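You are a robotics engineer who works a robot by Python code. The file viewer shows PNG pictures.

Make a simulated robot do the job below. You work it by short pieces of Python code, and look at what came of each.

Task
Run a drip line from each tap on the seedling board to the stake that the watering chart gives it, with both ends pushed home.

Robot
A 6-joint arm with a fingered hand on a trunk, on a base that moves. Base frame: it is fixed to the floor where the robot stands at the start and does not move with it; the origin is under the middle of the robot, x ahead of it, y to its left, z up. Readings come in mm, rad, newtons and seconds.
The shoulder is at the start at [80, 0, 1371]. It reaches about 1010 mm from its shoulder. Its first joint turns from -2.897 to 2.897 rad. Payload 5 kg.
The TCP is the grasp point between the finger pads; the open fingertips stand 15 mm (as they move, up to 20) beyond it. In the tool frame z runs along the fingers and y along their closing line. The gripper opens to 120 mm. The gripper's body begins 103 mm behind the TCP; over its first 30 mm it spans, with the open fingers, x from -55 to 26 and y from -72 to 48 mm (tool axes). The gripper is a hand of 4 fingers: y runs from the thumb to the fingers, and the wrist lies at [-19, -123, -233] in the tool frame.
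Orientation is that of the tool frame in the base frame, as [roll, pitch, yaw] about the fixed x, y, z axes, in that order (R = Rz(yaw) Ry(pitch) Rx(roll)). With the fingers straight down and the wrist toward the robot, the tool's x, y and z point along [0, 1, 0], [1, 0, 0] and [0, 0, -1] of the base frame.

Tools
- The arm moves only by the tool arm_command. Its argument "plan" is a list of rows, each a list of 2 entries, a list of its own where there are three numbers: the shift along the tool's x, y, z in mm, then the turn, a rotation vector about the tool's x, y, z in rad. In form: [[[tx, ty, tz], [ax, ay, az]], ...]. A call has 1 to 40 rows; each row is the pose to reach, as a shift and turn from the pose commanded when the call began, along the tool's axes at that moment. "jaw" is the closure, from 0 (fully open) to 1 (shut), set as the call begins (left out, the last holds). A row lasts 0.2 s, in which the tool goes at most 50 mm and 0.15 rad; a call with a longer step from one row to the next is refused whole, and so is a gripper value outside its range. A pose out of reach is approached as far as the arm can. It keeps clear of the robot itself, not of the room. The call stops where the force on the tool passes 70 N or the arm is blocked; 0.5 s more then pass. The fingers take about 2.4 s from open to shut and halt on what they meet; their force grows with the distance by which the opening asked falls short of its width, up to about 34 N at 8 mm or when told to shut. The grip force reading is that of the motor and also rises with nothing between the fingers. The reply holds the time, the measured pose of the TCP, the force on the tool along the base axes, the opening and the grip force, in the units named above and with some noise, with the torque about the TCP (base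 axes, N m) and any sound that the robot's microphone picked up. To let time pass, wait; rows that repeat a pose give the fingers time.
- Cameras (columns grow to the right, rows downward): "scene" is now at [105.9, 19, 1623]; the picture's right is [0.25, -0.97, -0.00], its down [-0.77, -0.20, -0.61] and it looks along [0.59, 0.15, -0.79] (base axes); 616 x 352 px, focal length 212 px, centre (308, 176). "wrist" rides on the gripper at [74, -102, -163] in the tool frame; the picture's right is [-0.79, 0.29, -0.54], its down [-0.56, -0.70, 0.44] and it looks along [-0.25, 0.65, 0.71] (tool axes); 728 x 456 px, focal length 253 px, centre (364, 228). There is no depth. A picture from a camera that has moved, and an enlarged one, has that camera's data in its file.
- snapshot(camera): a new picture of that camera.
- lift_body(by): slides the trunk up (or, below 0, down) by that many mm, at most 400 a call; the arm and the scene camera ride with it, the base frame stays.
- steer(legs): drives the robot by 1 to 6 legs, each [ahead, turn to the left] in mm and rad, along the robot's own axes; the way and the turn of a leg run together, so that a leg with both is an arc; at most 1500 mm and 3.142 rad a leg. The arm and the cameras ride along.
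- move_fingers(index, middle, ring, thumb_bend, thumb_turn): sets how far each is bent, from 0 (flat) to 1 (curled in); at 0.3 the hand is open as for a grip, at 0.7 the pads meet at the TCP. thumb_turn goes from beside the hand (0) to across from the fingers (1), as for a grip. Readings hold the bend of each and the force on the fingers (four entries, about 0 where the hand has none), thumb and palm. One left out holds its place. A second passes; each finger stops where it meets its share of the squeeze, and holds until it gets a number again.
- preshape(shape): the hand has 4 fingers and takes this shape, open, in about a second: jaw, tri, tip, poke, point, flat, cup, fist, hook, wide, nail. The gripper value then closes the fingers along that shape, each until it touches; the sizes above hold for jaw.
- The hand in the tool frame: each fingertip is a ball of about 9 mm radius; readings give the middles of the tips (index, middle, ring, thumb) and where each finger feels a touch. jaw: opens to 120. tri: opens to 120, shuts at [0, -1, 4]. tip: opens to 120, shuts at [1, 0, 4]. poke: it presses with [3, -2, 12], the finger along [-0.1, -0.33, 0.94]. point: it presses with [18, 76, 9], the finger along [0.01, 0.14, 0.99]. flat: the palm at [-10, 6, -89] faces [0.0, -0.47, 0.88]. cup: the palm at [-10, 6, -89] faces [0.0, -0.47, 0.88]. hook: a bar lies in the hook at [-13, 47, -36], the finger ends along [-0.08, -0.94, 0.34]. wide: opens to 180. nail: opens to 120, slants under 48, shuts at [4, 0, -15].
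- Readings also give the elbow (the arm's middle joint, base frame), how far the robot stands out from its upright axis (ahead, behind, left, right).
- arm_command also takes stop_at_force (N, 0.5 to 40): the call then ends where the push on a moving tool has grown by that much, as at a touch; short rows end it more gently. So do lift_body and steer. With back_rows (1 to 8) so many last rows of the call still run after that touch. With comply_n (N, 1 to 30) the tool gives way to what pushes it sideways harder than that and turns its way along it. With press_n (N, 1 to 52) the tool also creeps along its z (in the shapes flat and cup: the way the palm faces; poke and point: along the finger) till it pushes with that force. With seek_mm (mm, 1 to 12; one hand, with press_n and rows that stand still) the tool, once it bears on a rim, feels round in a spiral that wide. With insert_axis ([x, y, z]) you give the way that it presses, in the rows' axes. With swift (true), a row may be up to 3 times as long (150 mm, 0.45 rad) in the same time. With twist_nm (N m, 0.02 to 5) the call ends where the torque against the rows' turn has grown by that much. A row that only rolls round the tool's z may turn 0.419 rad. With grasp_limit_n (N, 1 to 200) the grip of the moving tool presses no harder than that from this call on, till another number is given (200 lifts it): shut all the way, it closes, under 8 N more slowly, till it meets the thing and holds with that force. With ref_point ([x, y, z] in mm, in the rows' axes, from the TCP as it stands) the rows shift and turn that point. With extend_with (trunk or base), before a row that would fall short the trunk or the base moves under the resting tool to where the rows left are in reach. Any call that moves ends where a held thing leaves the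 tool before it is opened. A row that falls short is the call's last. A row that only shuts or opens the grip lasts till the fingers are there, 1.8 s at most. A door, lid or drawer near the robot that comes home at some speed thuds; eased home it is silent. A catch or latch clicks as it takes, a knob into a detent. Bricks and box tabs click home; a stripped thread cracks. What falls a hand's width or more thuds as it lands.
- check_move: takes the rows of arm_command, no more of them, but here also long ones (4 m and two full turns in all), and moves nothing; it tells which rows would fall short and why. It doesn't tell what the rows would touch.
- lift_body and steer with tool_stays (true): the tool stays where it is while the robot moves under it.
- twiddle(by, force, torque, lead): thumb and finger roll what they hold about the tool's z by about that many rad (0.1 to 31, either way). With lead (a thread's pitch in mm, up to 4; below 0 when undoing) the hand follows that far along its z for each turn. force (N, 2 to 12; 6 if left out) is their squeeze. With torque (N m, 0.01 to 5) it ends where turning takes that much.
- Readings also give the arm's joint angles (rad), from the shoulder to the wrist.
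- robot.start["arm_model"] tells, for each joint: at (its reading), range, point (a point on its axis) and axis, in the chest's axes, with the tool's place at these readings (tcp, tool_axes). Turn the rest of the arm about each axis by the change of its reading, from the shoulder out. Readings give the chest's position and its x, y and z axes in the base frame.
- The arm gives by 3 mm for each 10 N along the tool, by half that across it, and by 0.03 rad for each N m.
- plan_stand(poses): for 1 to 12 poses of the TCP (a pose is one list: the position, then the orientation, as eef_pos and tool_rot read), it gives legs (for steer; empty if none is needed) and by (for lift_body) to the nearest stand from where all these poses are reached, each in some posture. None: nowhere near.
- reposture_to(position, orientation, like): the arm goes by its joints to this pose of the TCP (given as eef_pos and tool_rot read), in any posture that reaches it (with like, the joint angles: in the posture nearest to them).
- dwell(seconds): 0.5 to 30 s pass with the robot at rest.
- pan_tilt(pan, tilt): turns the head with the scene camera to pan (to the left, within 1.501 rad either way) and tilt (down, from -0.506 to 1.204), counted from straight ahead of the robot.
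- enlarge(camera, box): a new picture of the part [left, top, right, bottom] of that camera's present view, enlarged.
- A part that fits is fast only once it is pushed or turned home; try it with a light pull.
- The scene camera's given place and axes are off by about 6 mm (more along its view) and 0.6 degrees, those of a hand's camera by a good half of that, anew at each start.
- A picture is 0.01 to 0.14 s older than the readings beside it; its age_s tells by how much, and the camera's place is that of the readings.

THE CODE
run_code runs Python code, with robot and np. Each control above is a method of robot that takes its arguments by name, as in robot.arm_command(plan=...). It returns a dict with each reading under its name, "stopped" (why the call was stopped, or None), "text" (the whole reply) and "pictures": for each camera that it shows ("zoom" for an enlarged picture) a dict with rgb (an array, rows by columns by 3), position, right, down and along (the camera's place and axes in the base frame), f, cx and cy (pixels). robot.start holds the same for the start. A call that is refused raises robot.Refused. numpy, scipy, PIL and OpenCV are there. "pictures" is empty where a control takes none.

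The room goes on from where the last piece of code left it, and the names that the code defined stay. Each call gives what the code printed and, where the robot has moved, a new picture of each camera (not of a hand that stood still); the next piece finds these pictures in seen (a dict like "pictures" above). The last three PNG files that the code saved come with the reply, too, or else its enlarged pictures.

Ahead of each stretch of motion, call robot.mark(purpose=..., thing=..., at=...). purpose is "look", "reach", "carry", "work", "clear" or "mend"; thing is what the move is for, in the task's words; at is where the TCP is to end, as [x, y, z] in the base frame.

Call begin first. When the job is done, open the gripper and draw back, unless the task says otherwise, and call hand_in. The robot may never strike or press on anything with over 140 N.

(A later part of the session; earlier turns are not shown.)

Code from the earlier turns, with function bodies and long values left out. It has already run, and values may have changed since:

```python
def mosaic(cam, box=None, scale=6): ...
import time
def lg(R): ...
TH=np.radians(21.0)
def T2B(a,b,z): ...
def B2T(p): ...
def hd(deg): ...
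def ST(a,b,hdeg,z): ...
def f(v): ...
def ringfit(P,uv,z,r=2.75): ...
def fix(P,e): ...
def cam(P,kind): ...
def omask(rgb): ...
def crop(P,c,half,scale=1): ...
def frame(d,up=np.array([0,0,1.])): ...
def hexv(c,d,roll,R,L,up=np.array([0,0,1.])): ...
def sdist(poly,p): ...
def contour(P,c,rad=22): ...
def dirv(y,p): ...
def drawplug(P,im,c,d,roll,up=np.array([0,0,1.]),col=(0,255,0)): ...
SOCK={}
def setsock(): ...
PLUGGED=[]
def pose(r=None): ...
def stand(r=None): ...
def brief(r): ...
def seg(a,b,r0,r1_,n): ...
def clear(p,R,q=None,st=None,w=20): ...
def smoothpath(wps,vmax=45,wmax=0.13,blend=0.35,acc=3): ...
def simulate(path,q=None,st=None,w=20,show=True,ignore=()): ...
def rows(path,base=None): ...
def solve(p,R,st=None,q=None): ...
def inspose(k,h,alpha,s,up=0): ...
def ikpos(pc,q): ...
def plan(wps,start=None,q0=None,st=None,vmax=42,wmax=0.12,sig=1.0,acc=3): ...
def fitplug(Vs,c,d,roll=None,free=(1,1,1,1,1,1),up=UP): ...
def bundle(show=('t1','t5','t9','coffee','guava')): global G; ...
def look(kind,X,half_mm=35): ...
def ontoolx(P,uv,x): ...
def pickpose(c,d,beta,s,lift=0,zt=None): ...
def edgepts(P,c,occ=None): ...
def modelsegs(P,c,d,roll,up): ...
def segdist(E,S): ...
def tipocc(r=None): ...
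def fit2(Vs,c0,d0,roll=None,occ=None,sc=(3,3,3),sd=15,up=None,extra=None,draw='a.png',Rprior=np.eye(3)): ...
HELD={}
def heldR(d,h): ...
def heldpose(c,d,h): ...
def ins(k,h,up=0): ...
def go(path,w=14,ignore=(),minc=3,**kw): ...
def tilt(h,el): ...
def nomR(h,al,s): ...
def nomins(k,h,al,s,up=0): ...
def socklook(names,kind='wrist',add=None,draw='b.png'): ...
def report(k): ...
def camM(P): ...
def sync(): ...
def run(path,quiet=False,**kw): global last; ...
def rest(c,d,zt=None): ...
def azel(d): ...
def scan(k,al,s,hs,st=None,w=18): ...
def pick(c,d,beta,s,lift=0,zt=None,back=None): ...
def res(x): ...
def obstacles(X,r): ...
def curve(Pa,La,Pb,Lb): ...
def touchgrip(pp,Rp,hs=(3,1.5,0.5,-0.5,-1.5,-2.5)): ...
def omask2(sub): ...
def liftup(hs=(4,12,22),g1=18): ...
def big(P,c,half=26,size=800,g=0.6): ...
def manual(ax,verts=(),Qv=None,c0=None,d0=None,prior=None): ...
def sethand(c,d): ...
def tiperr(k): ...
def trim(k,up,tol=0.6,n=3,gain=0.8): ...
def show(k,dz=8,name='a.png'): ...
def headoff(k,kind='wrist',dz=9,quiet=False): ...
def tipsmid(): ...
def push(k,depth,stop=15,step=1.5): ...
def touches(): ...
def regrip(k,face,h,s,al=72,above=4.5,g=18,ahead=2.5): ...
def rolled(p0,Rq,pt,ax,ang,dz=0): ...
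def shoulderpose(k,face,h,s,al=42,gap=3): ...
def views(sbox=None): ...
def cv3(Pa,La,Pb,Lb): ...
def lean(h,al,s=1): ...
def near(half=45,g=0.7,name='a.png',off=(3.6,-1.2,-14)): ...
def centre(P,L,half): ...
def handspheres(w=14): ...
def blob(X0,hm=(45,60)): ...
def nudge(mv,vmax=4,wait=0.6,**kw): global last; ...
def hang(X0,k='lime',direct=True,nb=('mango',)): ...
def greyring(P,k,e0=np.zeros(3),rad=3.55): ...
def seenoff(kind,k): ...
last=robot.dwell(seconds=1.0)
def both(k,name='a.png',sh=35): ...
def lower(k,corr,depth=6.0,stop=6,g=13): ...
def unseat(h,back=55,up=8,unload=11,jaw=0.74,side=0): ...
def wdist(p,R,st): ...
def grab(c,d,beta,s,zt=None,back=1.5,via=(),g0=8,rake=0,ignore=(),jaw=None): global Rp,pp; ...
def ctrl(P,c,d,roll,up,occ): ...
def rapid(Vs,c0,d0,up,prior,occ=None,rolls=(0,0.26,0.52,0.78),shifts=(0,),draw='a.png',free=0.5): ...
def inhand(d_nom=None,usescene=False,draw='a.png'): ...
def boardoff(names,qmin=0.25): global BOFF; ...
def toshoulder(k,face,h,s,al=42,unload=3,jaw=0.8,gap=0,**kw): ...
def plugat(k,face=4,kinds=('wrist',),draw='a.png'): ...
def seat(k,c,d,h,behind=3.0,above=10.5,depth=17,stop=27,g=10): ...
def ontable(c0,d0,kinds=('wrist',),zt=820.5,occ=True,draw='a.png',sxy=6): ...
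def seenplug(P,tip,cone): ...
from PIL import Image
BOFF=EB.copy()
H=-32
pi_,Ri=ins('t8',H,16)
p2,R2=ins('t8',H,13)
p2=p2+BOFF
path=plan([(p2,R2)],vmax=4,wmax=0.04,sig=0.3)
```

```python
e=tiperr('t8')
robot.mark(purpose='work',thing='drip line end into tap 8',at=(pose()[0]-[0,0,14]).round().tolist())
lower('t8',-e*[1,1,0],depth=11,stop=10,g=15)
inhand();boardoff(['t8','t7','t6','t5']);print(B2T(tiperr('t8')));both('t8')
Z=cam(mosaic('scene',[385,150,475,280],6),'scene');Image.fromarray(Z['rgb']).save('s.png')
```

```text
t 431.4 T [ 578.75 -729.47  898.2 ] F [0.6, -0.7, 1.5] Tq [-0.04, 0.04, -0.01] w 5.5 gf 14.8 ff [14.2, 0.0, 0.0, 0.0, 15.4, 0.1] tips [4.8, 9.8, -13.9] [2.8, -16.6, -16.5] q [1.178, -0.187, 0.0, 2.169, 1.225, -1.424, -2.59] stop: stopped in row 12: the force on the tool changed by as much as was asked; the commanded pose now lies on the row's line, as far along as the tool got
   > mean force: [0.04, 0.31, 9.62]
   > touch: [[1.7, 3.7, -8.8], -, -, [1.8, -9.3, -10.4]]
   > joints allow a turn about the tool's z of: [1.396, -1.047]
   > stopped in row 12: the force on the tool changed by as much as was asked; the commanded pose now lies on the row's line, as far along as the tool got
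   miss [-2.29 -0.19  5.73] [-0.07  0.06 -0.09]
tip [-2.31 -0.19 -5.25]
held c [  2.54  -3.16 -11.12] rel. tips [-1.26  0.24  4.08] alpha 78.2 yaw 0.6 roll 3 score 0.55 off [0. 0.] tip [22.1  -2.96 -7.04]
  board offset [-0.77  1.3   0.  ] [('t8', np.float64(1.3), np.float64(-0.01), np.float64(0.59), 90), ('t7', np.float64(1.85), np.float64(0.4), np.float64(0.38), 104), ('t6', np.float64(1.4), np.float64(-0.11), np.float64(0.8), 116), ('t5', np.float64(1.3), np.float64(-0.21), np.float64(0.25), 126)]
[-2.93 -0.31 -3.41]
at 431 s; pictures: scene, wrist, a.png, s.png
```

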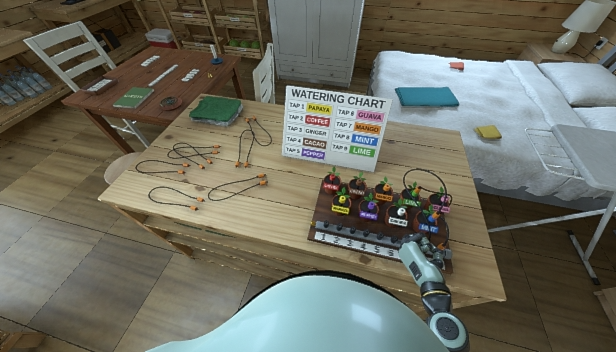

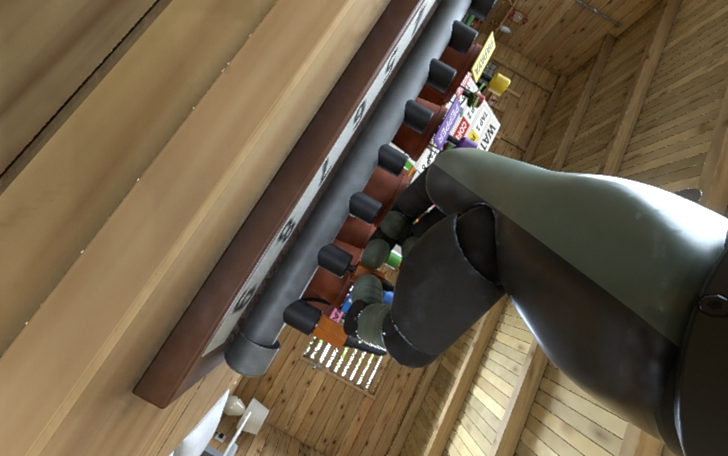

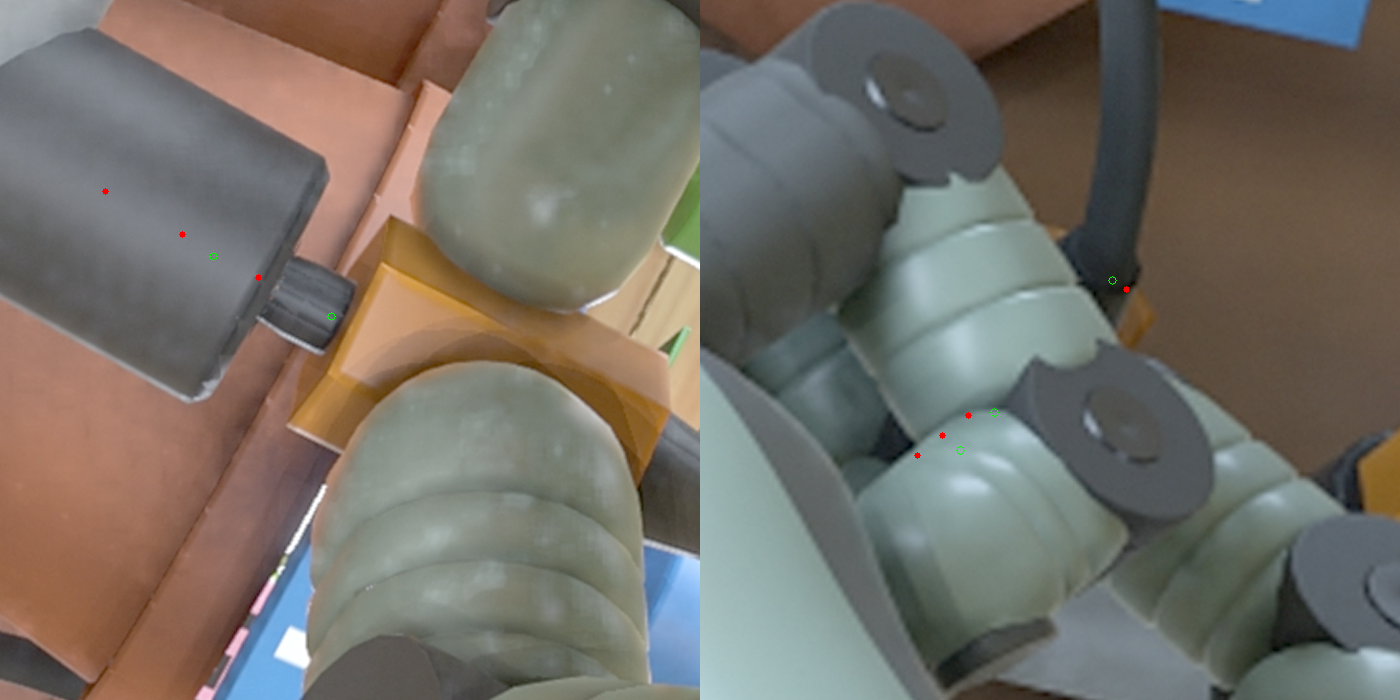

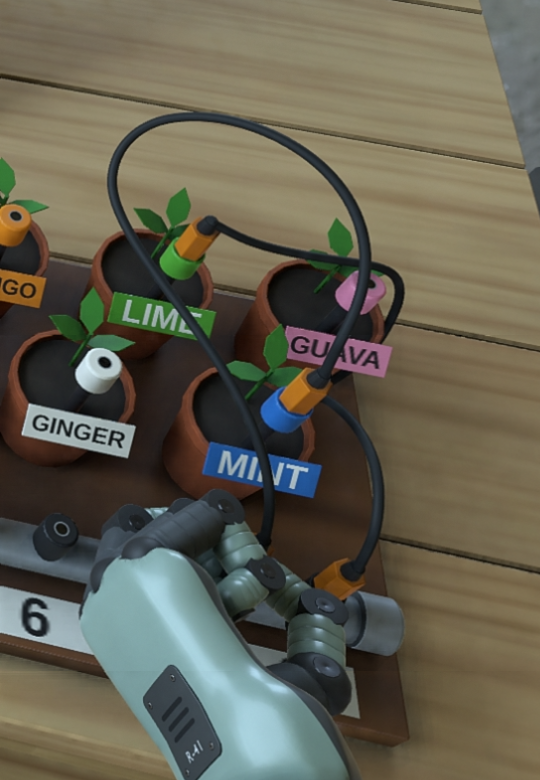

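```python
toshoulder('t8',4.5,H,1,al=42,unload=1)
boardoff(['t8','t7','t6','t5']);c,d=plugat('t8',4.5)
Qw=show('t8',dz=22,name='b.png')
```

```text
rows 10 ikerr 0.0 margin 0.16 dq 0.11 min|j6| 1.45 wd 420 qend [ 1.08  0.12  2.18  1.01 -1.85 -1.81] [('t7', (6, 0)), ('t6', (9, 0)), ('t9', (9, 7)), ('pot mint', (25, 4))]
t 435.6 T [ 581.86 -732.2   910.52] F [-1.1, -0.6, 0.6] Tq [0.01, 0.0, 0.01] w 24.2 gf 0.0 ff [0.0, 0.0, 0.1, 0.0, 0.0, 0.0] tips [4.2, 21.5, -13.4] [3.3, -21.4, -15.3] q [1.075, 0.119, 0.0, 2.19, 0.998, -1.845, -1.808] stop: None
   > joints allow a turn about the tool's z of: [1.571, -0.175]
   miss [ 1.2   0.83 -0.29] [-0.28 -0.05  0.01]
tips mid [ 2.48  1.   36.36]
  board offset [-0.26  1.93  0.  ] [('t8', np.float64(1.95), np.float64(0.01), np.float64(0.32), 92), ('t7', np.float64(2.1), np.float64(0.17), np.float64(0.35), 106), ('t6', np.float64(1.85), np.float64(0.03), np.float64(0.21), 119), ('t5', np.float64(1.35), np.float64(-0.32), np.float64(0.37), 129)]
   plug at t8 face [-0.26  0.54  6.21] top [ 2.17  1.9  36.08] score 0.76
at 443 s; pictures: scene, wrist, a.png, b.png
```

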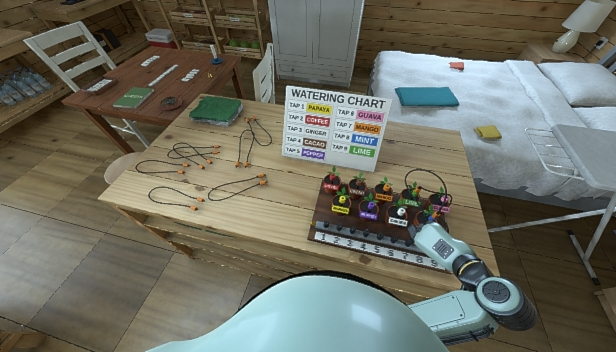

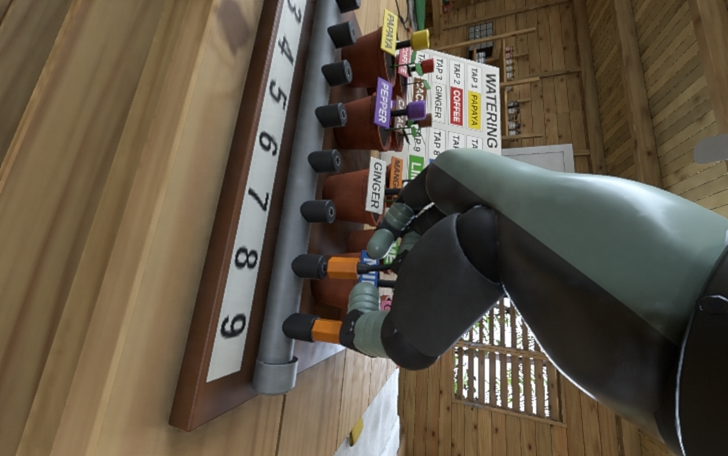

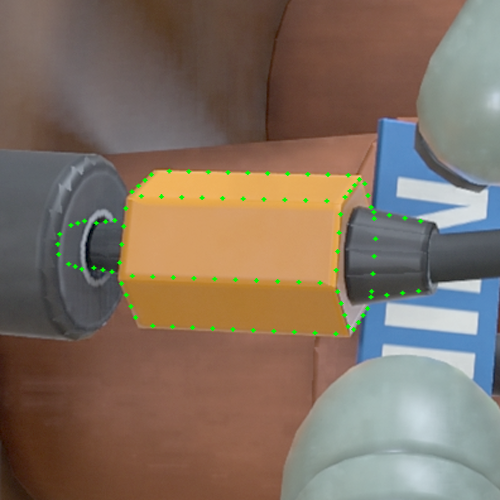

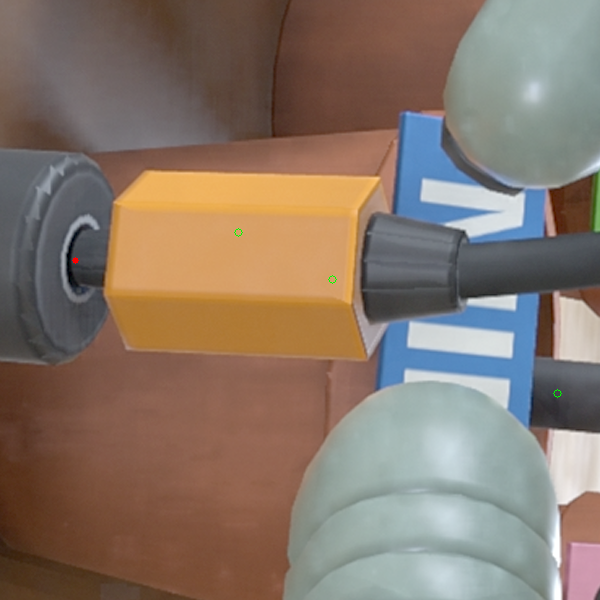

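```python
ok=seat('t8',c,d,H,behind=4.5,depth=19);print(ok)
Qw=show('t8',dz=18,name='b.png')
```

```text
move [-3.42  4.03  2.21]
tips mid [-5.78  2.2  38.59] 0.0 [8.7, 0.0, 0.0, 0.0, 8.4, 0.0]
   touch offsets [-1.  -5.   7.7] [ 1.5  7.1 10.8]
t 450.0 T [ 575.03 -728.99  906.12] F [-0.8, 0.2, 5.0] Tq [0.0, 0.03, 0.04] w 0.7 gf 9.7 ff [12.4, 0.0, 0.0, 0.1, 9.3, 0.1] tips [5.3, 6.8, -14.8] [1.8, -12.8, -17.2] q [1.084, 0.099, 0.0, 2.199, 1.0, -1.845, -1.82] stop: stopped in row 10: the force on the tool changed by as much as was asked; the commanded pose now lies on the row's line, as far along as the tool got
   > touch: [[4.5, 1.6, -6.4], -, -, [3.5, -7.1, -6.8]]
   > joints allow a turn about the tool's z of: [1.396, -0.175]
   > heard: snap
   > stopped in row 10: the force on the tool changed by as much as was asked; the commanded pose now lies on the row's line, as far along as the tool got
   miss [ 0.23  0.33 12.96] [ 0.07 -0.02 -0.02]
tips mid [-7.33  1.42 33.17]
True
at 450 s; pictures: scene, wrist, b.png
```

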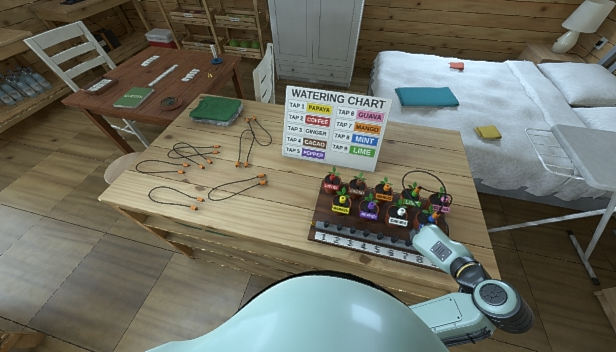

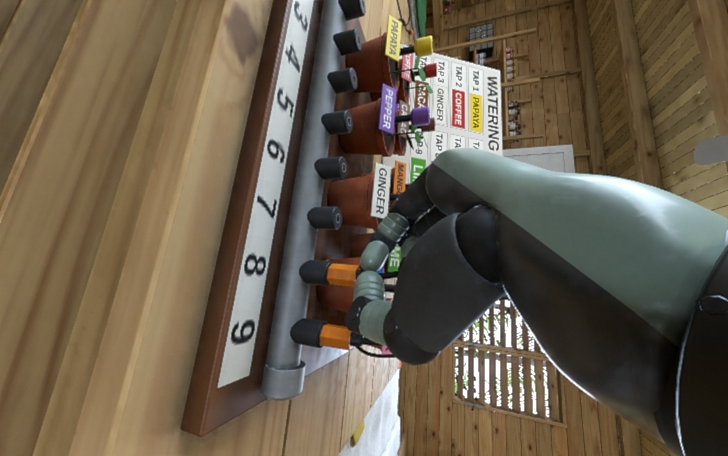

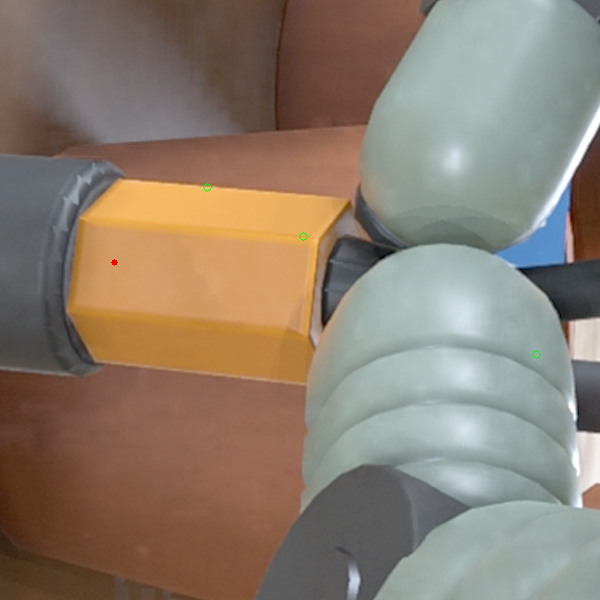

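```python
PLUGGED.append('t8')
pn,Rn=pose()
for back,up in ((50,12),(40,30),(45,45)):
    p=pn-hd(H)*back+[0,0,up];print(back,up,solve(p,Rn),robot.check_move(plan=rows([(p,Rn)]))['text'].split('\n')[0])
print([ (j['range']) for j in robot.start['arm_model']['joints']] if 'joints' in robot.start['arm_model'] else robot.start['arm_model'])
for k in ['t7','t6','t3','mango','guava','ginger','pepper']:
    print(k);st=ST(100,SOCK[k] is None or B2T(SOCK[k])[1]+0,0,1291)
    for h in (-45,-30,-15,0,15,30,45,60,75):
        p,R=nomins(k,h,77,-1);o=clear(p,R,None,st,18);o.pop(k);print('   h',h,[(a,round(b)) for a,b in sorted(o.items(),key=lambda t:t[1])[:3]])
```

```text
50 12 [ 1.17  0.03  0.    2.33  1.07 -1.93 -1.8 ] every row is in reach
40 30 [ 1.15  0.08  0.    2.33  1.08 -1.95 -1.74] every row is in reach
45 45 [ 1.16  0.11  0.    2.37  1.1  -1.98 -1.69] every row is in reach
{'at': [0.68295, 0.47211, 0.0, 2.11063, 0.43476, -2.0101, -0.37926], 'range': [[-2.86234, 2.86234], [-1.15192, 2.16421], [0.0, 0.0], [0.03491, 2.56563], [-2.86234, 2.86234], [-2.00713, 2.00713], [-3.00197, 3.00197]], 'point': [[79.9, 0.1, 105.1], [79.9, 0.1, 0.1], [123.0, -34.9, -108.7], [250.3, -138.5, -344.9], [320.5, -195.6, -273.2], [415.5, -272.9, -77.2], [457.9, -273.0, -132.9]], 'axis': [[0.0001, -0.0001, -1.0], [-0.6311, -0.7757, 0.0], [0.0, 0.0, 0.0], [-0.6311, -0.7757, 0.0], [0.4111, -0.3345, 0.848], [-0.2954, -0.9289, -0.2232], [0.6057, -0.0013, -0.7957]], 'slides': [False, False, False, False, False, False, False], 'tcp': [539.6, -253.8, -309.6], 'tool_axes': [[0.0009, 1.0, -0.001], [1.0, -0.0009, 0.0048], [0.0048, -0.001, -1.0]]}
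t7
   h -45 [('t6', 4), ('pipe', 5), ('t4', 7)]
   h -30 [('t6', 1), ('t5', 11), ('pipe', 12)]
   h -15 [('t6', 0), ('t8', 9), ('pipe', 16)]
   h 0 [('t6', 0), ('t8', 1), ('pipe', 11)]
   h 15 [('t8', -8), ('pipe', 2), ('t6', 5)]
   h 30 [('t8', -14), ('pipe', -9), ('t9', 5)]
   h 45 [('t8', -17), ('pipe', -10), ('t9', -4)]
   h 60 [('t9', -19), ('pipe', -12), ('t8', -11)]
   h 75 [('t9', -19), ('t8', -14), ('pipe', -12)]
t6
   h -45 [('t5', 4), ('pipe', 5), ('t3', 7)]
   h -30 [('t5', 1), ('t4', 10), ('pipe', 12)]
   h -15 [('t5', 0), ('t7', 15), ('pipe', 16)]
   h 0 [('t5', 0), ('t7', 6), ('pipe', 12)]
   h 15 [('t7', -4), ('pipe', 2), ('t5', 5)]
   h 30 [('t7', -11), ('pipe', -9), ('t8', 5)]
   h 45 [('t7', -17), ('pipe', -10), ('t8', -4)]
   h 60 [('t8', -19), ('pipe', -12), ('t7', -11)]
   h 75 [('t8', -19), ('t7', -14), ('pipe', -12)]
t3
   h -45 [('t2', 4), ('pipe', 5), ('t1', 7)]
   h -30 [('t2', 1), ('t1', 11), ('pipe', 12)]
   h -15 [('t2', 0), ('t4', 15), ('pipe', 16)]
   h 0 [('t2', 0), ('t4', 6), ('pipe', 12)]
   h 15 [('t4', -4), ('pipe', 3), ('t2', 5)]
   h 30 [('t4', -11), ('pipe', -8), ('t2', 14)]
   h 45 [('t4', -17), ('pipe', -10), ('t5', 2)]
   h 60 [('t5', -19), ('pipe', -12), ('t4', -11)]
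   h 75 [('t5', -17), ('t4', -14), ('pipe', -12)]
mango
   h -45 [('leaf papaya', -18), ('pepper', -17), ('papaya', -17)]
   h -30 [('papaya', -22), ('pepper', -19), ('leaf pepper', -15)]
   h -15 [('pepper', -7), ('leaf ginger', -7), ('leaf pepper', -4)]
   h 0 [('leaf ginger', -21), ('ginger', -14), ('pepper', -7)]
   h 15 [('leaf ginger', -20), ('ginger', -20), ('pot ginger', 8)]
   h 30 [('ginger', -20), ('leaf ginger', -16), ('pot mango', 8)]
   h 45 [('leaf ginger', -15), ('ginger', -8), ('lime', 0)]
   h 60 [('leaf ginger', -15), ('lime', -15), ('ginger', -5)]
   h 75 [('mint', -31), ('lime', -19), ('leaf lime', -16)]
guava
   h -45 [('leaf ginger', -18), ('mint', -17), ('ginger', -17)]
   h -30 [('mint', -24), ('ginger', -22), ('leaf mint', -15)]
   h -15 [('mint', -13), ('leaf mint', -4), ('ginger', 7)]
   h 0 [('mint', -21), ('pot guava', 9), ('t8', 10)]
   h 15 [('mint', -7), ('pot guava', 9), ('t9', 9)]
   h 30 [('mint', 7), ('pot guava', 8), ('leaf mint', 9)]
   h 45 [('leaf guava', 9), ('leaf mint', 9), ('pot guava', 10)]
   h 60 [('leaf guava', 8), ('pot guava', 10), ('leaf mint', 13)]
   h 75 [('leaf guava', 1), ('pot guava', 12), ('leaf mint', 20)]
ginger
   h -45 [('pepper', 9), ('leaf ginger', 9), ('pot ginger', 9)]
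   h -30 [('leaf ginger', 10), ('pot ginger', 10), ('pepper', 13)]
   h -15 [('leaf ginger', 12), ('pot ginger', 12), ('pepper', 22)]
   h 0 [('pot ginger', 9), ('leaf ginger', 14), ('t8', 30)]
   h 15 [('pot ginger', 9), ('leaf ginger', 12), ('t8', 13)]
   h 30 [('t8', 4), ('pot ginger', 8), ('mint', 9)]
   h 45 [('mint', 0), ('t8', 3), ('pot mint', 7)]
   h 60 [('mint', -15), ('leaf mint', 1), ('t8', 5)]
   h 75 [('mint', -19), ('leaf mint', -16), ('leaf ginger', 1)]
pepper
   h -45 [('papaya', 9), ('leaf pepper', 9), ('pot pepper', 9)]
   h -30 [('leaf pepper', 10), ('pot pepper', 10), ('papaya', 13)]
   h -15 [('leaf pepper', 12), ('pot pepper', 12), ('papaya', 22)]
   h 0 [('pot pepper', 9), ('leaf pepper', 14), ('pot ginger', 30)]
   h 15 [('pot pepper', 9), ('leaf pepper', 12), ('pot ginger', 20)]
   h 30 [('pot pepper', 8), ('leaf pepper', 10), ('pot ginger', 13)]
   h 45 [('ginger', 2), ('pot ginger', 7), ('leaf pepper', 9)]
   h 60 [('ginger', -15), ('leaf ginger', 1), ('pot ginger', 5)]
   h 75 [('ginger', -18), ('leaf ginger', -16), ('leaf pepper', 1)]
at 450 s; pictures: scene, wrist
```

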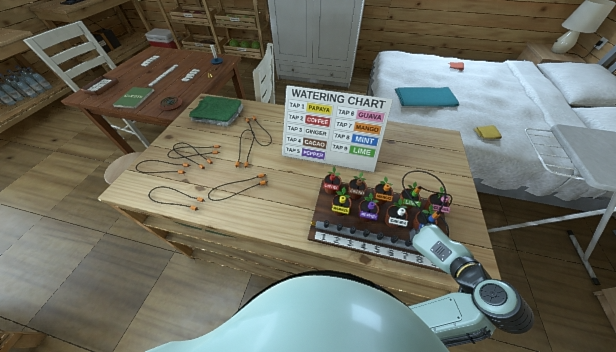

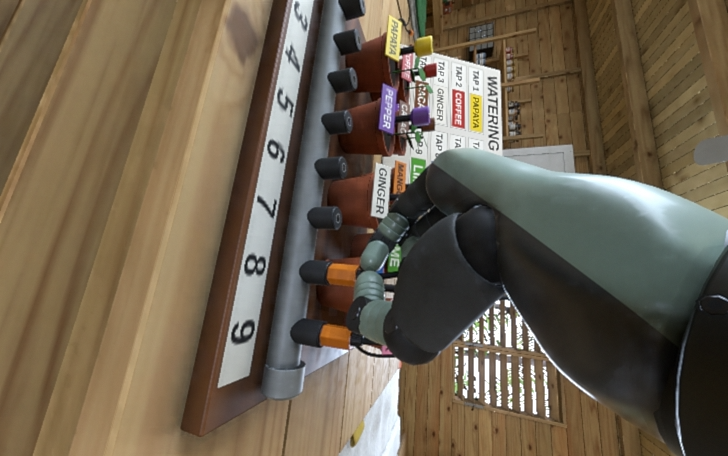

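```python
unseat(H,back=45,up=10,unload=2,jaw=0.78,side=4)
W0,Sm=views([385,150,485,290])
```

```text
t 453.3 T [ 540.28 -704.44  918.32] F [0.4, -0.2, -0.2] Tq [0.03, -0.01, -0.02] w 26.5 gf 0.0 ff [0.0, 0.0, 0.0, 0.1, 0.0, 0.0] tips [4.0, 23.5, -15.0] [2.9, -22.4, -15.9] q [1.148, 0.037, 0.0, 2.325, 1.056, -1.916, -1.791] stop: None
   > joints allow a turn about the tool's z of: [1.396, -0.175]
   miss [ 1.29 -2.69 -1.8 ] [-0.    0.09  0.02]
at 453 s; pictures: scene, wrist, w.png, s.png
```

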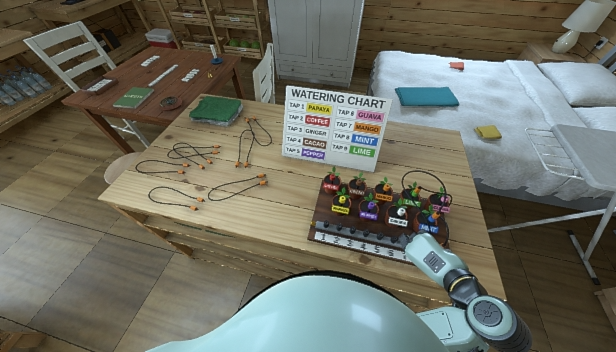

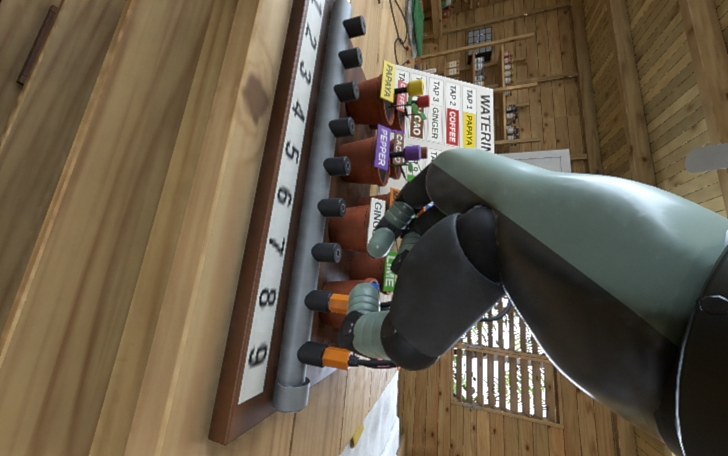

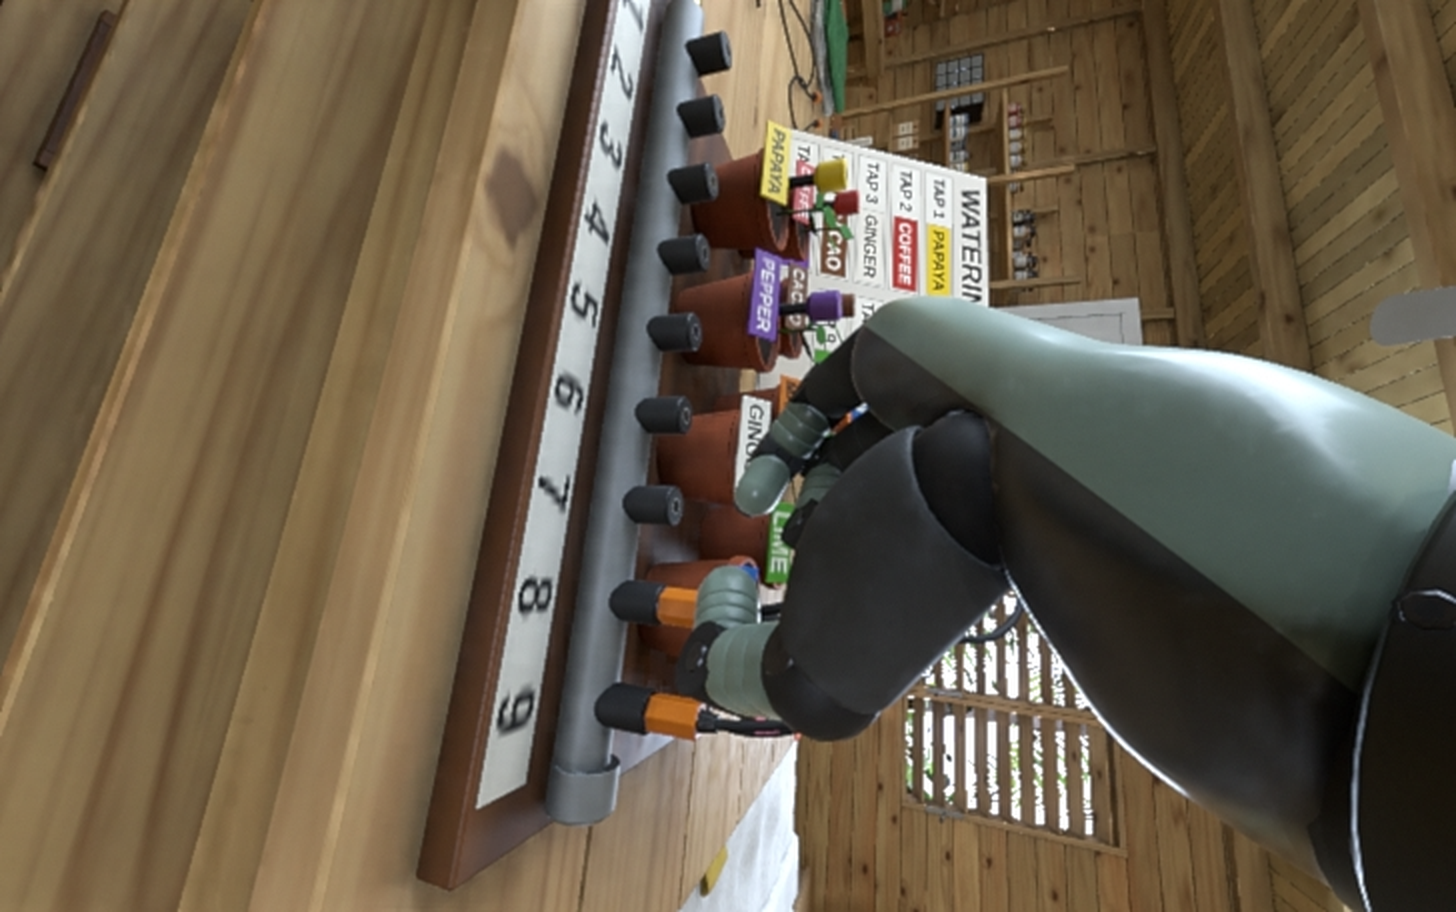

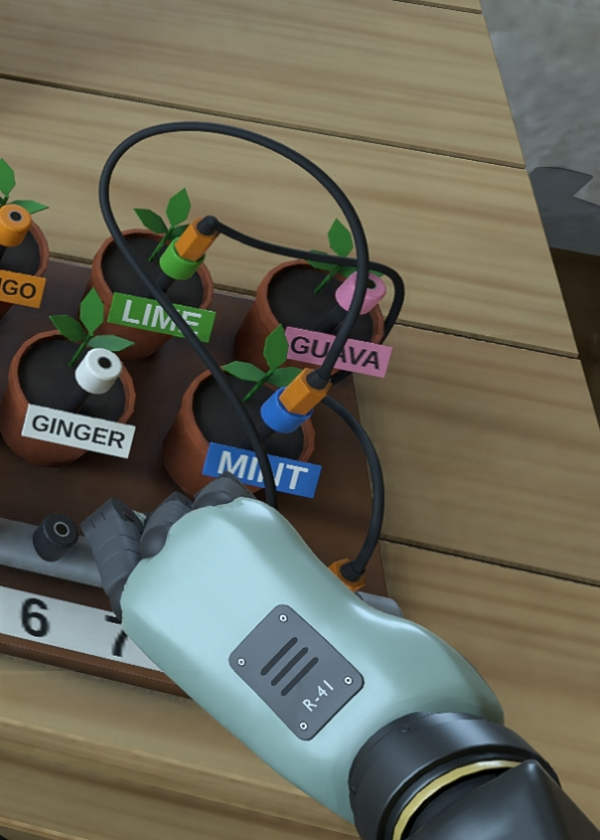

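```python
Zq=cam(mosaic('scene',[200,160,290,215],6),'scene');Image.fromarray(Zq['rgb']).resize((1080,660),Image.LANCZOS).save('s.png');print(Zq['rgb'].shape)
cq,dq=ontable(T2B(705,-119,828),hd(-57),kinds=('scene',),occ=False,sxy=15)
cq2,dq2=ontable(T2B(739,-98,828),hd(-57),kinds=('scene',),occ=False,sxy=15,draw='b.png')
print(stand(),B2T(np.array(last['chest position'])))
```

```text
(330, 540, 3)
plug [ 705.   -119.01  827.83] [-58.2   1.5] score 0.93 [0. 0.]
plug [738.69 -97.9  827.82] [-57.5   0.6] score 0.89 [0. 0.]
(291.4, -362.7, np.float64(0.35768217481451), 1290.4) [ 142.07 -443.04 1290.4 ]
at 453 s; pictures: s.png, a.png, b.png
```

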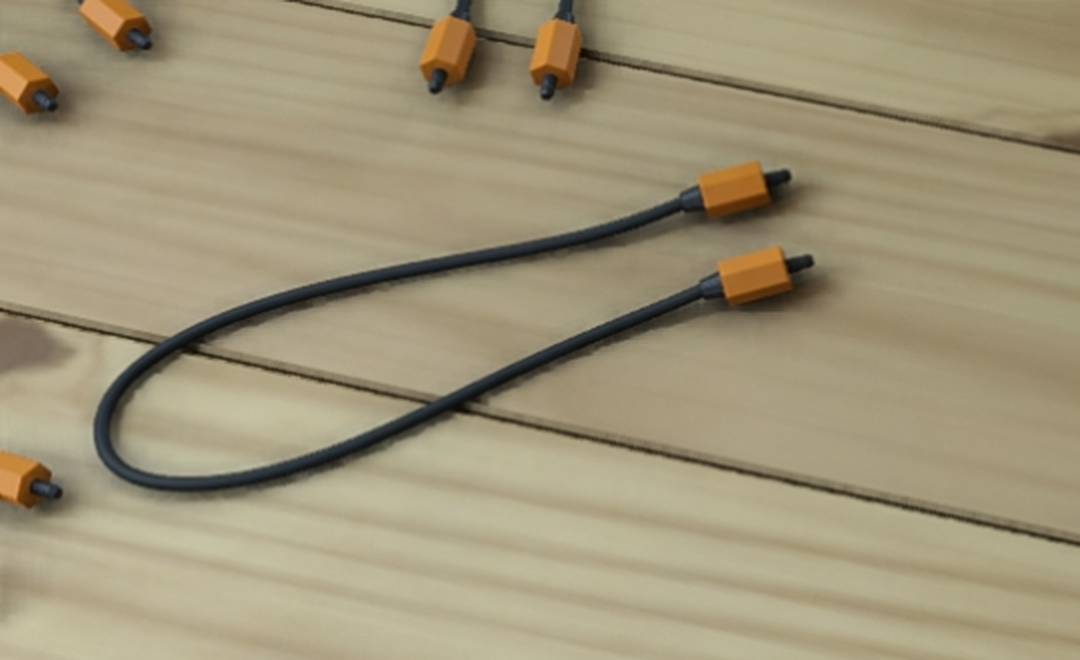

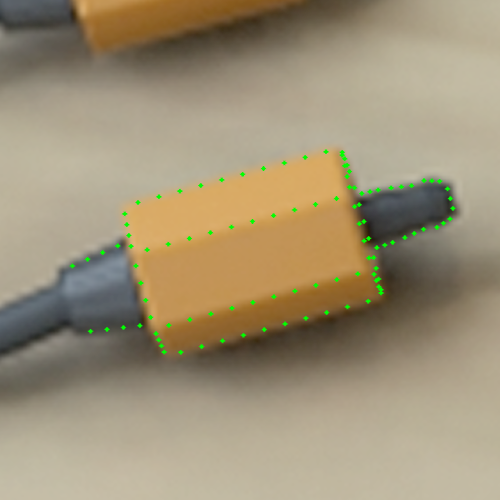

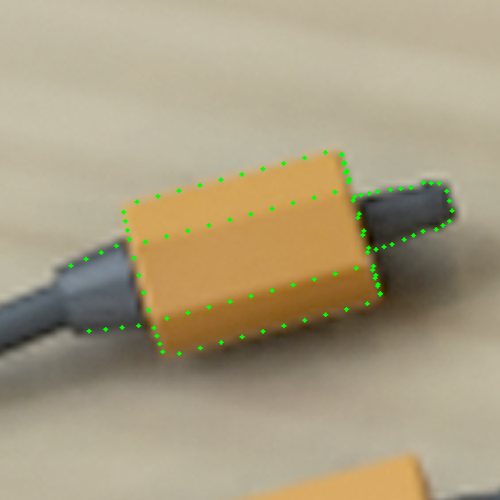

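```python
for st,name in ((stand(),'now'),(ST(60,-443,0,1291),'back'),(ST(100,-443,0,1200),'b100 low')):
    print(name)
    for s in (-1,1):
        p,R=pick(cq,dq,13,s);q=solve(p,R,st);print(' pick',s,q,round(wdist(p,R,st)))
    scan('t7',77,-1,[-45,-35,-25,-15,0],st)
    for h in (-35,-20):
        p,R=shoulderpose('t7',5,h,-1,al=50,gap=0);print('  shoulder',h,solve(p,R,st))
    print(' mango');scan('mango',78,1,[-45,-35,-25],st)
```

```text
now
 pick -1 [-0.68  0.26  0.    1.84 -0.27 -1.43  0.01] 517
 pick 1 None 761
  h -45 [-0.25  2.03 -1.37 -1.5   2.77] [('t6', 4), ('pipe', 5), ('t4', 7)]
  h -35 [-0.35  2.11 -1.32 -1.26  2.74] [('t6', 3), ('t5', 10), ('pipe', 10)]
  h -25 [-0.44  2.17 -1.24 -0.97  2.68] [('t6', 1), ('t5', 13), ('pipe', 14)]
  h -15 [-0.51  2.21 -1.06 -0.63  2.51] [('t6', 0), ('t8', 9), ('pipe', 16)]
  h 0 [-0.52  2.21  0.29 -0.31  1.14] [('t6', 0), ('t8', 1), ('pipe', 11)]
  shoulder -35 [ 0.1  -0.15  0.    2.32 -0.99 -1.69  2.04]
  shoulder -20 [ 0.23 -0.27  0.    2.42 -0.77 -1.42  1.85]
 mango
  h -45 [-0.17  2.29  0.27 -0.73 -1.68] [('cacao', 6), ('pepper', 7), ('leaf mango', 10)]
  h -35 [-0.15  2.27  0.68 -0.86 -2.02] [('pepper', 8), ('cacao', 10), ('leaf mango', 11)]
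  h -25 [-0.1   2.21  0.96 -1.05 -2.23] [('pepper', 6), ('leaf pepper', 10), ('leaf ginger', 11)]
back
 pick -1 [-0.57  0.41  0.    1.6  -0.21 -1.33 -0.06] 577
 pick 1 None 822
  h -45 [-0.05  1.84 -1.37 -1.5   2.76] [('t6', 4), ('pipe', 5), ('t4', 7)]
  h -35 [-0.15  1.94 -1.31 -1.28  2.71] [('t6', 3), ('t5', 10), ('pipe', 10)]
  h -25 [-0.24  2.02 -1.22 -1.04  2.64] [('t6', 1), ('t5', 13), ('pipe', 14)]
  h -15 [-0.3   2.07 -1.07 -0.76  2.5 ] [('t6', 0), ('t8', 9), ('pipe', 16)]
  h 0 [-0.35  2.1  -0.37 -0.4   1.8 ] [('t6', 0), ('t8', 1), ('pipe', 11)]
  shoulder -35 [ 0.09  0.04  0.    2.11 -1.   -1.7   2.06]
  shoulder -20 [ 0.18 -0.07  0.    2.24 -0.8  -1.47  1.87]
 mango
  h -45 [ 0.02  2.09  0.17 -0.71 -1.59] [('cacao', 6), ('pepper', 7), ('leaf mango', 10)]
  h -35 [ 0.03  2.07  0.57 -0.8  -1.94] [('pepper', 8), ('cacao', 10), ('leaf mango', 11)]
  h -25 [ 0.07  2.03  0.87 -0.96 -2.18] [('pepper', 6), ('leaf pepper', 10), ('leaf ginger', 11)]
b100 low
 pick -1 [-0.62  0.44  0.    1.86 -0.23 -1.61 -0.08] 513
 pick 1 None 767
  h -45 [-0.09  2.16 -1.35 -1.55  2.49] [('t6', 4), ('pipe', 5), ('t4', 7)]
  h -35 [-0.19  2.26 -1.24 -1.36  2.44] [('t6', 3), ('t5', 10), ('pipe', 10)]
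  h -25 [-0.28  2.33 -1.08 -1.13  2.35] [('t6', 1), ('t5', 13), ('pipe', 14)]
  h -15 [-0.35  2.38 -0.83 -0.88  2.17] [('t6', 0), ('t8', 9), ('pipe', 16)]
  h 0 [-0.39  2.4  -0.08 -0.63  1.5 ] [('t6', 0), ('t8', 1), ('pipe', 11)]
  shoulder -35 [ 0.1   0.1   0.    2.37 -1.05 -1.86  1.78]
  shoulder -20 [ 0.21  0.    0.    2.5  -0.79 -1.69  1.62]
 mango
  h -45 [ 0.06  2.35  0.17 -1.02 -1.56] [('cacao', 6), ('pepper', 7), ('leaf mango', 10)]
  h -35 [ 0.08  2.33  0.51 -1.08 -1.78] [('pepper', 8), ('cacao', 10), ('leaf mango', 11)]
  h -25 [ 0.12  2.28  0.8  -1.19 -1.96] [('pepper', 6), ('leaf pepper', 10), ('leaf ginger', 11)]
at 453 s; pictures: none, as the robot has not moved
```

```python
ph,Rh=pick(cq,dq,13,-1,lift=28)
robot.mark(purpose='reach',thing='drip line for tap 7',at=ph.round().tolist())
last=robot.steer(legs=[[-92,0]]);time.sleep(0.3);sync();print(last['stopped'],B2T(np.array(last['chest position'])),np.degrees(stand()[2]-TH),B2T(pose()[0]))
cq,dq=ontable(cq,dq,kinds=('scene',),occ=False,sxy=15)
for k in ('t1','t3','t5','papaya','cacao','mango','ginger'):
    try: print(k,B2T(seenoff('scene',k)))
    except Exception as e: print(k,e)
ph,Rh=pick(cq,dq,13,-1,lift=28)
path=plan([(T2B(470,-600,965),None),(T2B(560,-330,985),None),(ph+[0,0,60],Rh,'j'),(ph,Rh)],vmax=45,wmax=0.14,sig=1.0)
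simulate(path,w=27);print(robot.check_move(plan=rows(path))['text'])
```

```text
None [  50.98 -442.03 1292.6 ] -0.39567013619489527 [ 448.54 -702.87  917.74]
plug [ 704.92 -118.81  827.82] [-57.6   0.9] score 0.93 [0. 0.]
t1 [-1.06  1.46  0.  ]
t3 [-1.08  1.51  0.  ]
t5 [-1.16  1.54  0.  ]
papaya [-1.06  1.49  0.  ]
cacao [-1.06  1.45  0.  ]
mango [-1.12  1.49  0.  ]
ginger [-1.08  1.54  0.  ]
rows 18 ikerr 60.3 margin 0.00 dq 0.17 min|j6| 1.38 wd 573 qend [-0.57  0.45  1.62 -0.19 -1.38 -0.09] [('table', (29, 17)), ('t1', (103, 7)), ('t2', (105, 6)), ('papaya', (108, 7))]
would fall short: row 4, 5, 6, 7, 8, 9, 10, 11, 12, 13, 14, 15, 16 (row 4: joint 3 at its end (1 is at the shoulder); short by 46.0 mm and 0.017 rad; another posture of the arm reaches the last pose; with extend_with the robot looks for a place from which the rows are in reach)
fingertips at the last pose, as now bent (base frame): [[714.0, 163.0, 863.0], [700.0, 137.0, 905.0], [713.0, 122.0, 919.0], [686.0, 127.0, 862.0]]
at 455 s; pictures: scene, wrist, a.png
```

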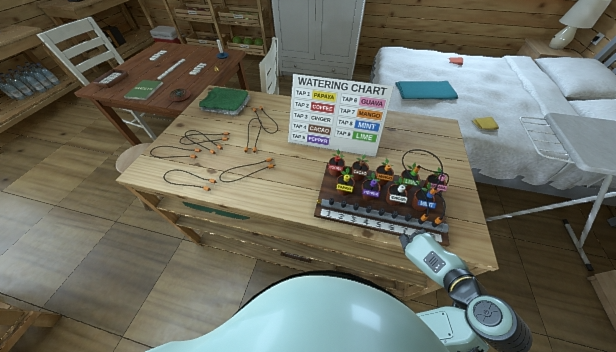

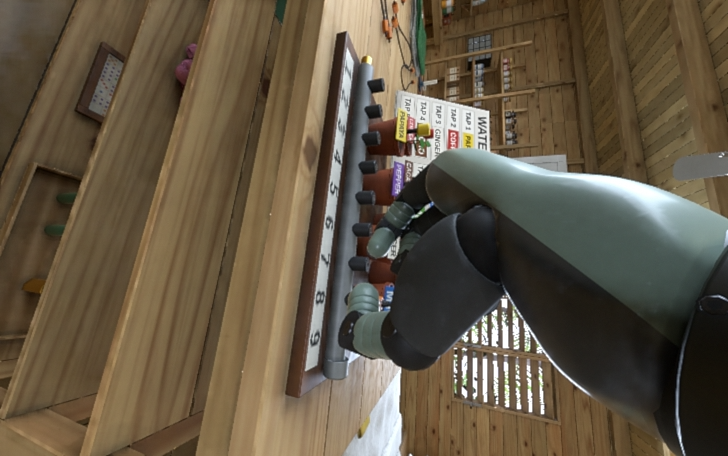

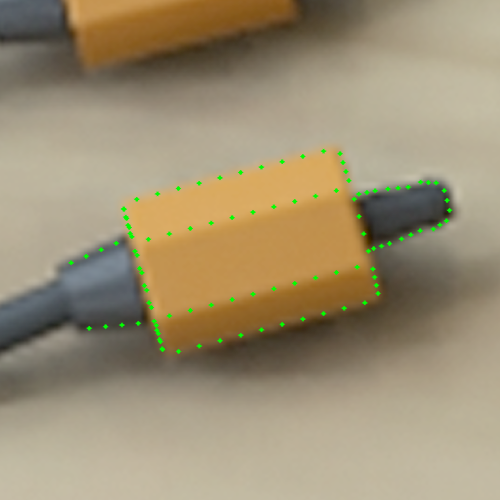

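```python
EB=T2B(-1.1,1.5,0)
for via in ([(520,-650,965),(590,-480,1000),(660,-270,985)],[(530,-640,950),(600,-480,990),(670,-270,970)],[(510,-660,950),(570,-500,975),(650,-300,970)]):
    path=plan([(T2B(*v),None) for v in via]+[(ph+[0,0,45],Rh,'j'),(ph,Rh)],vmax=45,wmax=0.14,sig=1.0)
    simulate(path,w=27);print(robot.check_move(plan=rows(path))['text'].split('\n')[0])
```

```text
rows 18 ikerr 0.0 margin 0.04 dq 0.15 min|j6| 1.38 wd 573 qend [-0.57  0.45  1.62 -0.19 -1.38 -0.09] [('table', (29, 17)), ('papaya', (62, 7)), ('pepper', (77, 5)), ('leaf papaya', (80, 7))]
every row is in reach
rows 18 ikerr 0.0 margin 0.09 dq 0.14 min|j6| 1.38 wd 573 qend [-0.57  0.45  1.62 -0.19 -1.38 -0.09] [('table', (29, 17)), ('papaya', (48, 7)), ('pepper', (62, 5)), ('leaf papaya', (65, 7))]
every row is in reach
rows 18 ikerr 0.0 margin 0.05 dq 0.15 min|j6| 1.38 wd 573 qend [-0.57  0.45  1.62 -0.19 -1.38 -0.09] [('table', (29, 17)), ('papaya', (48, 7)), ('pot papaya', (67, 8)), ('leaf papaya', (69, 7))]
every row is in reach
at 455 s; pictures: scene, wrist
```

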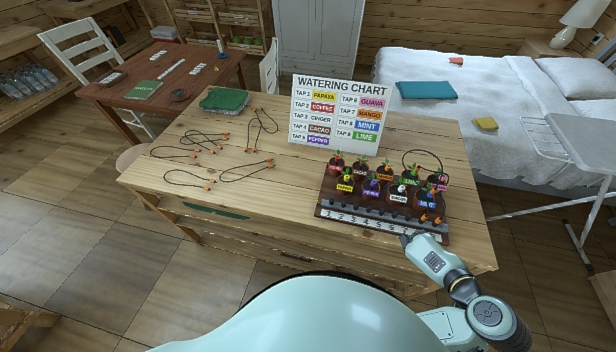

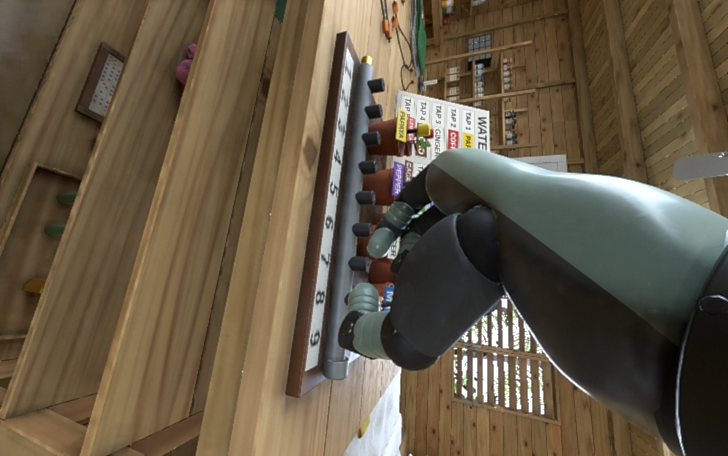

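```python
via=[(530,-640,950),(600,-480,990),(670,-270,970)]
path=plan([(T2B(*v),None) for v in via]+[(ph+[0,0,45],Rh,'j'),(ph,Rh)],vmax=45,wmax=0.14,sig=1.0)
go(path,w=27,jaw=0.80)
c,d=ontable(cq,dq)
c2,d2=ontable(cq2,dq2,draw='b.png')
W0,_=views()
```

```text
rows 18 ikerr 0.0 margin 0.09 dq 0.14 min|j6| 1.38 wd 573 qend [-0.57  0.45  1.62 -0.19 -1.38 -0.09] [('table', (29, 17)), ('papaya', (48, 7)), ('pepper', (62, 5)), ('leaf papaya', (65, 7))]
t 458.6 T [ 708.5  -121.23  847.81] F [-0.2, 0.2, -0.1] Tq [0.0, -0.05, 0.01] w 23.1 gf 0.1 ff [0.0, 0.0, 0.0, 0.1, 0.0, 0.0] tips [4.2, 21.7, -15.2] [2.8, -22.2, -15.9] q [-0.572, 0.463, 0.0, 1.613, -0.204, -1.384, -0.084] stop: None
   > joints allow a turn about the tool's z of: [1.92, -1.92]
   miss [-0.49  1.    2.04] [-0.06 -0.31 -0.17]
plug [ 705.37 -119.54  828.95] [-59.6   3. ] score 0.78 [0. 0.]
plug [738.2  -98.23 829.34] [-58.4   1.5] score 0.82 [0. 0.]
at 459 s; pictures: scene, wrist, a.png, b.png, w.png
```

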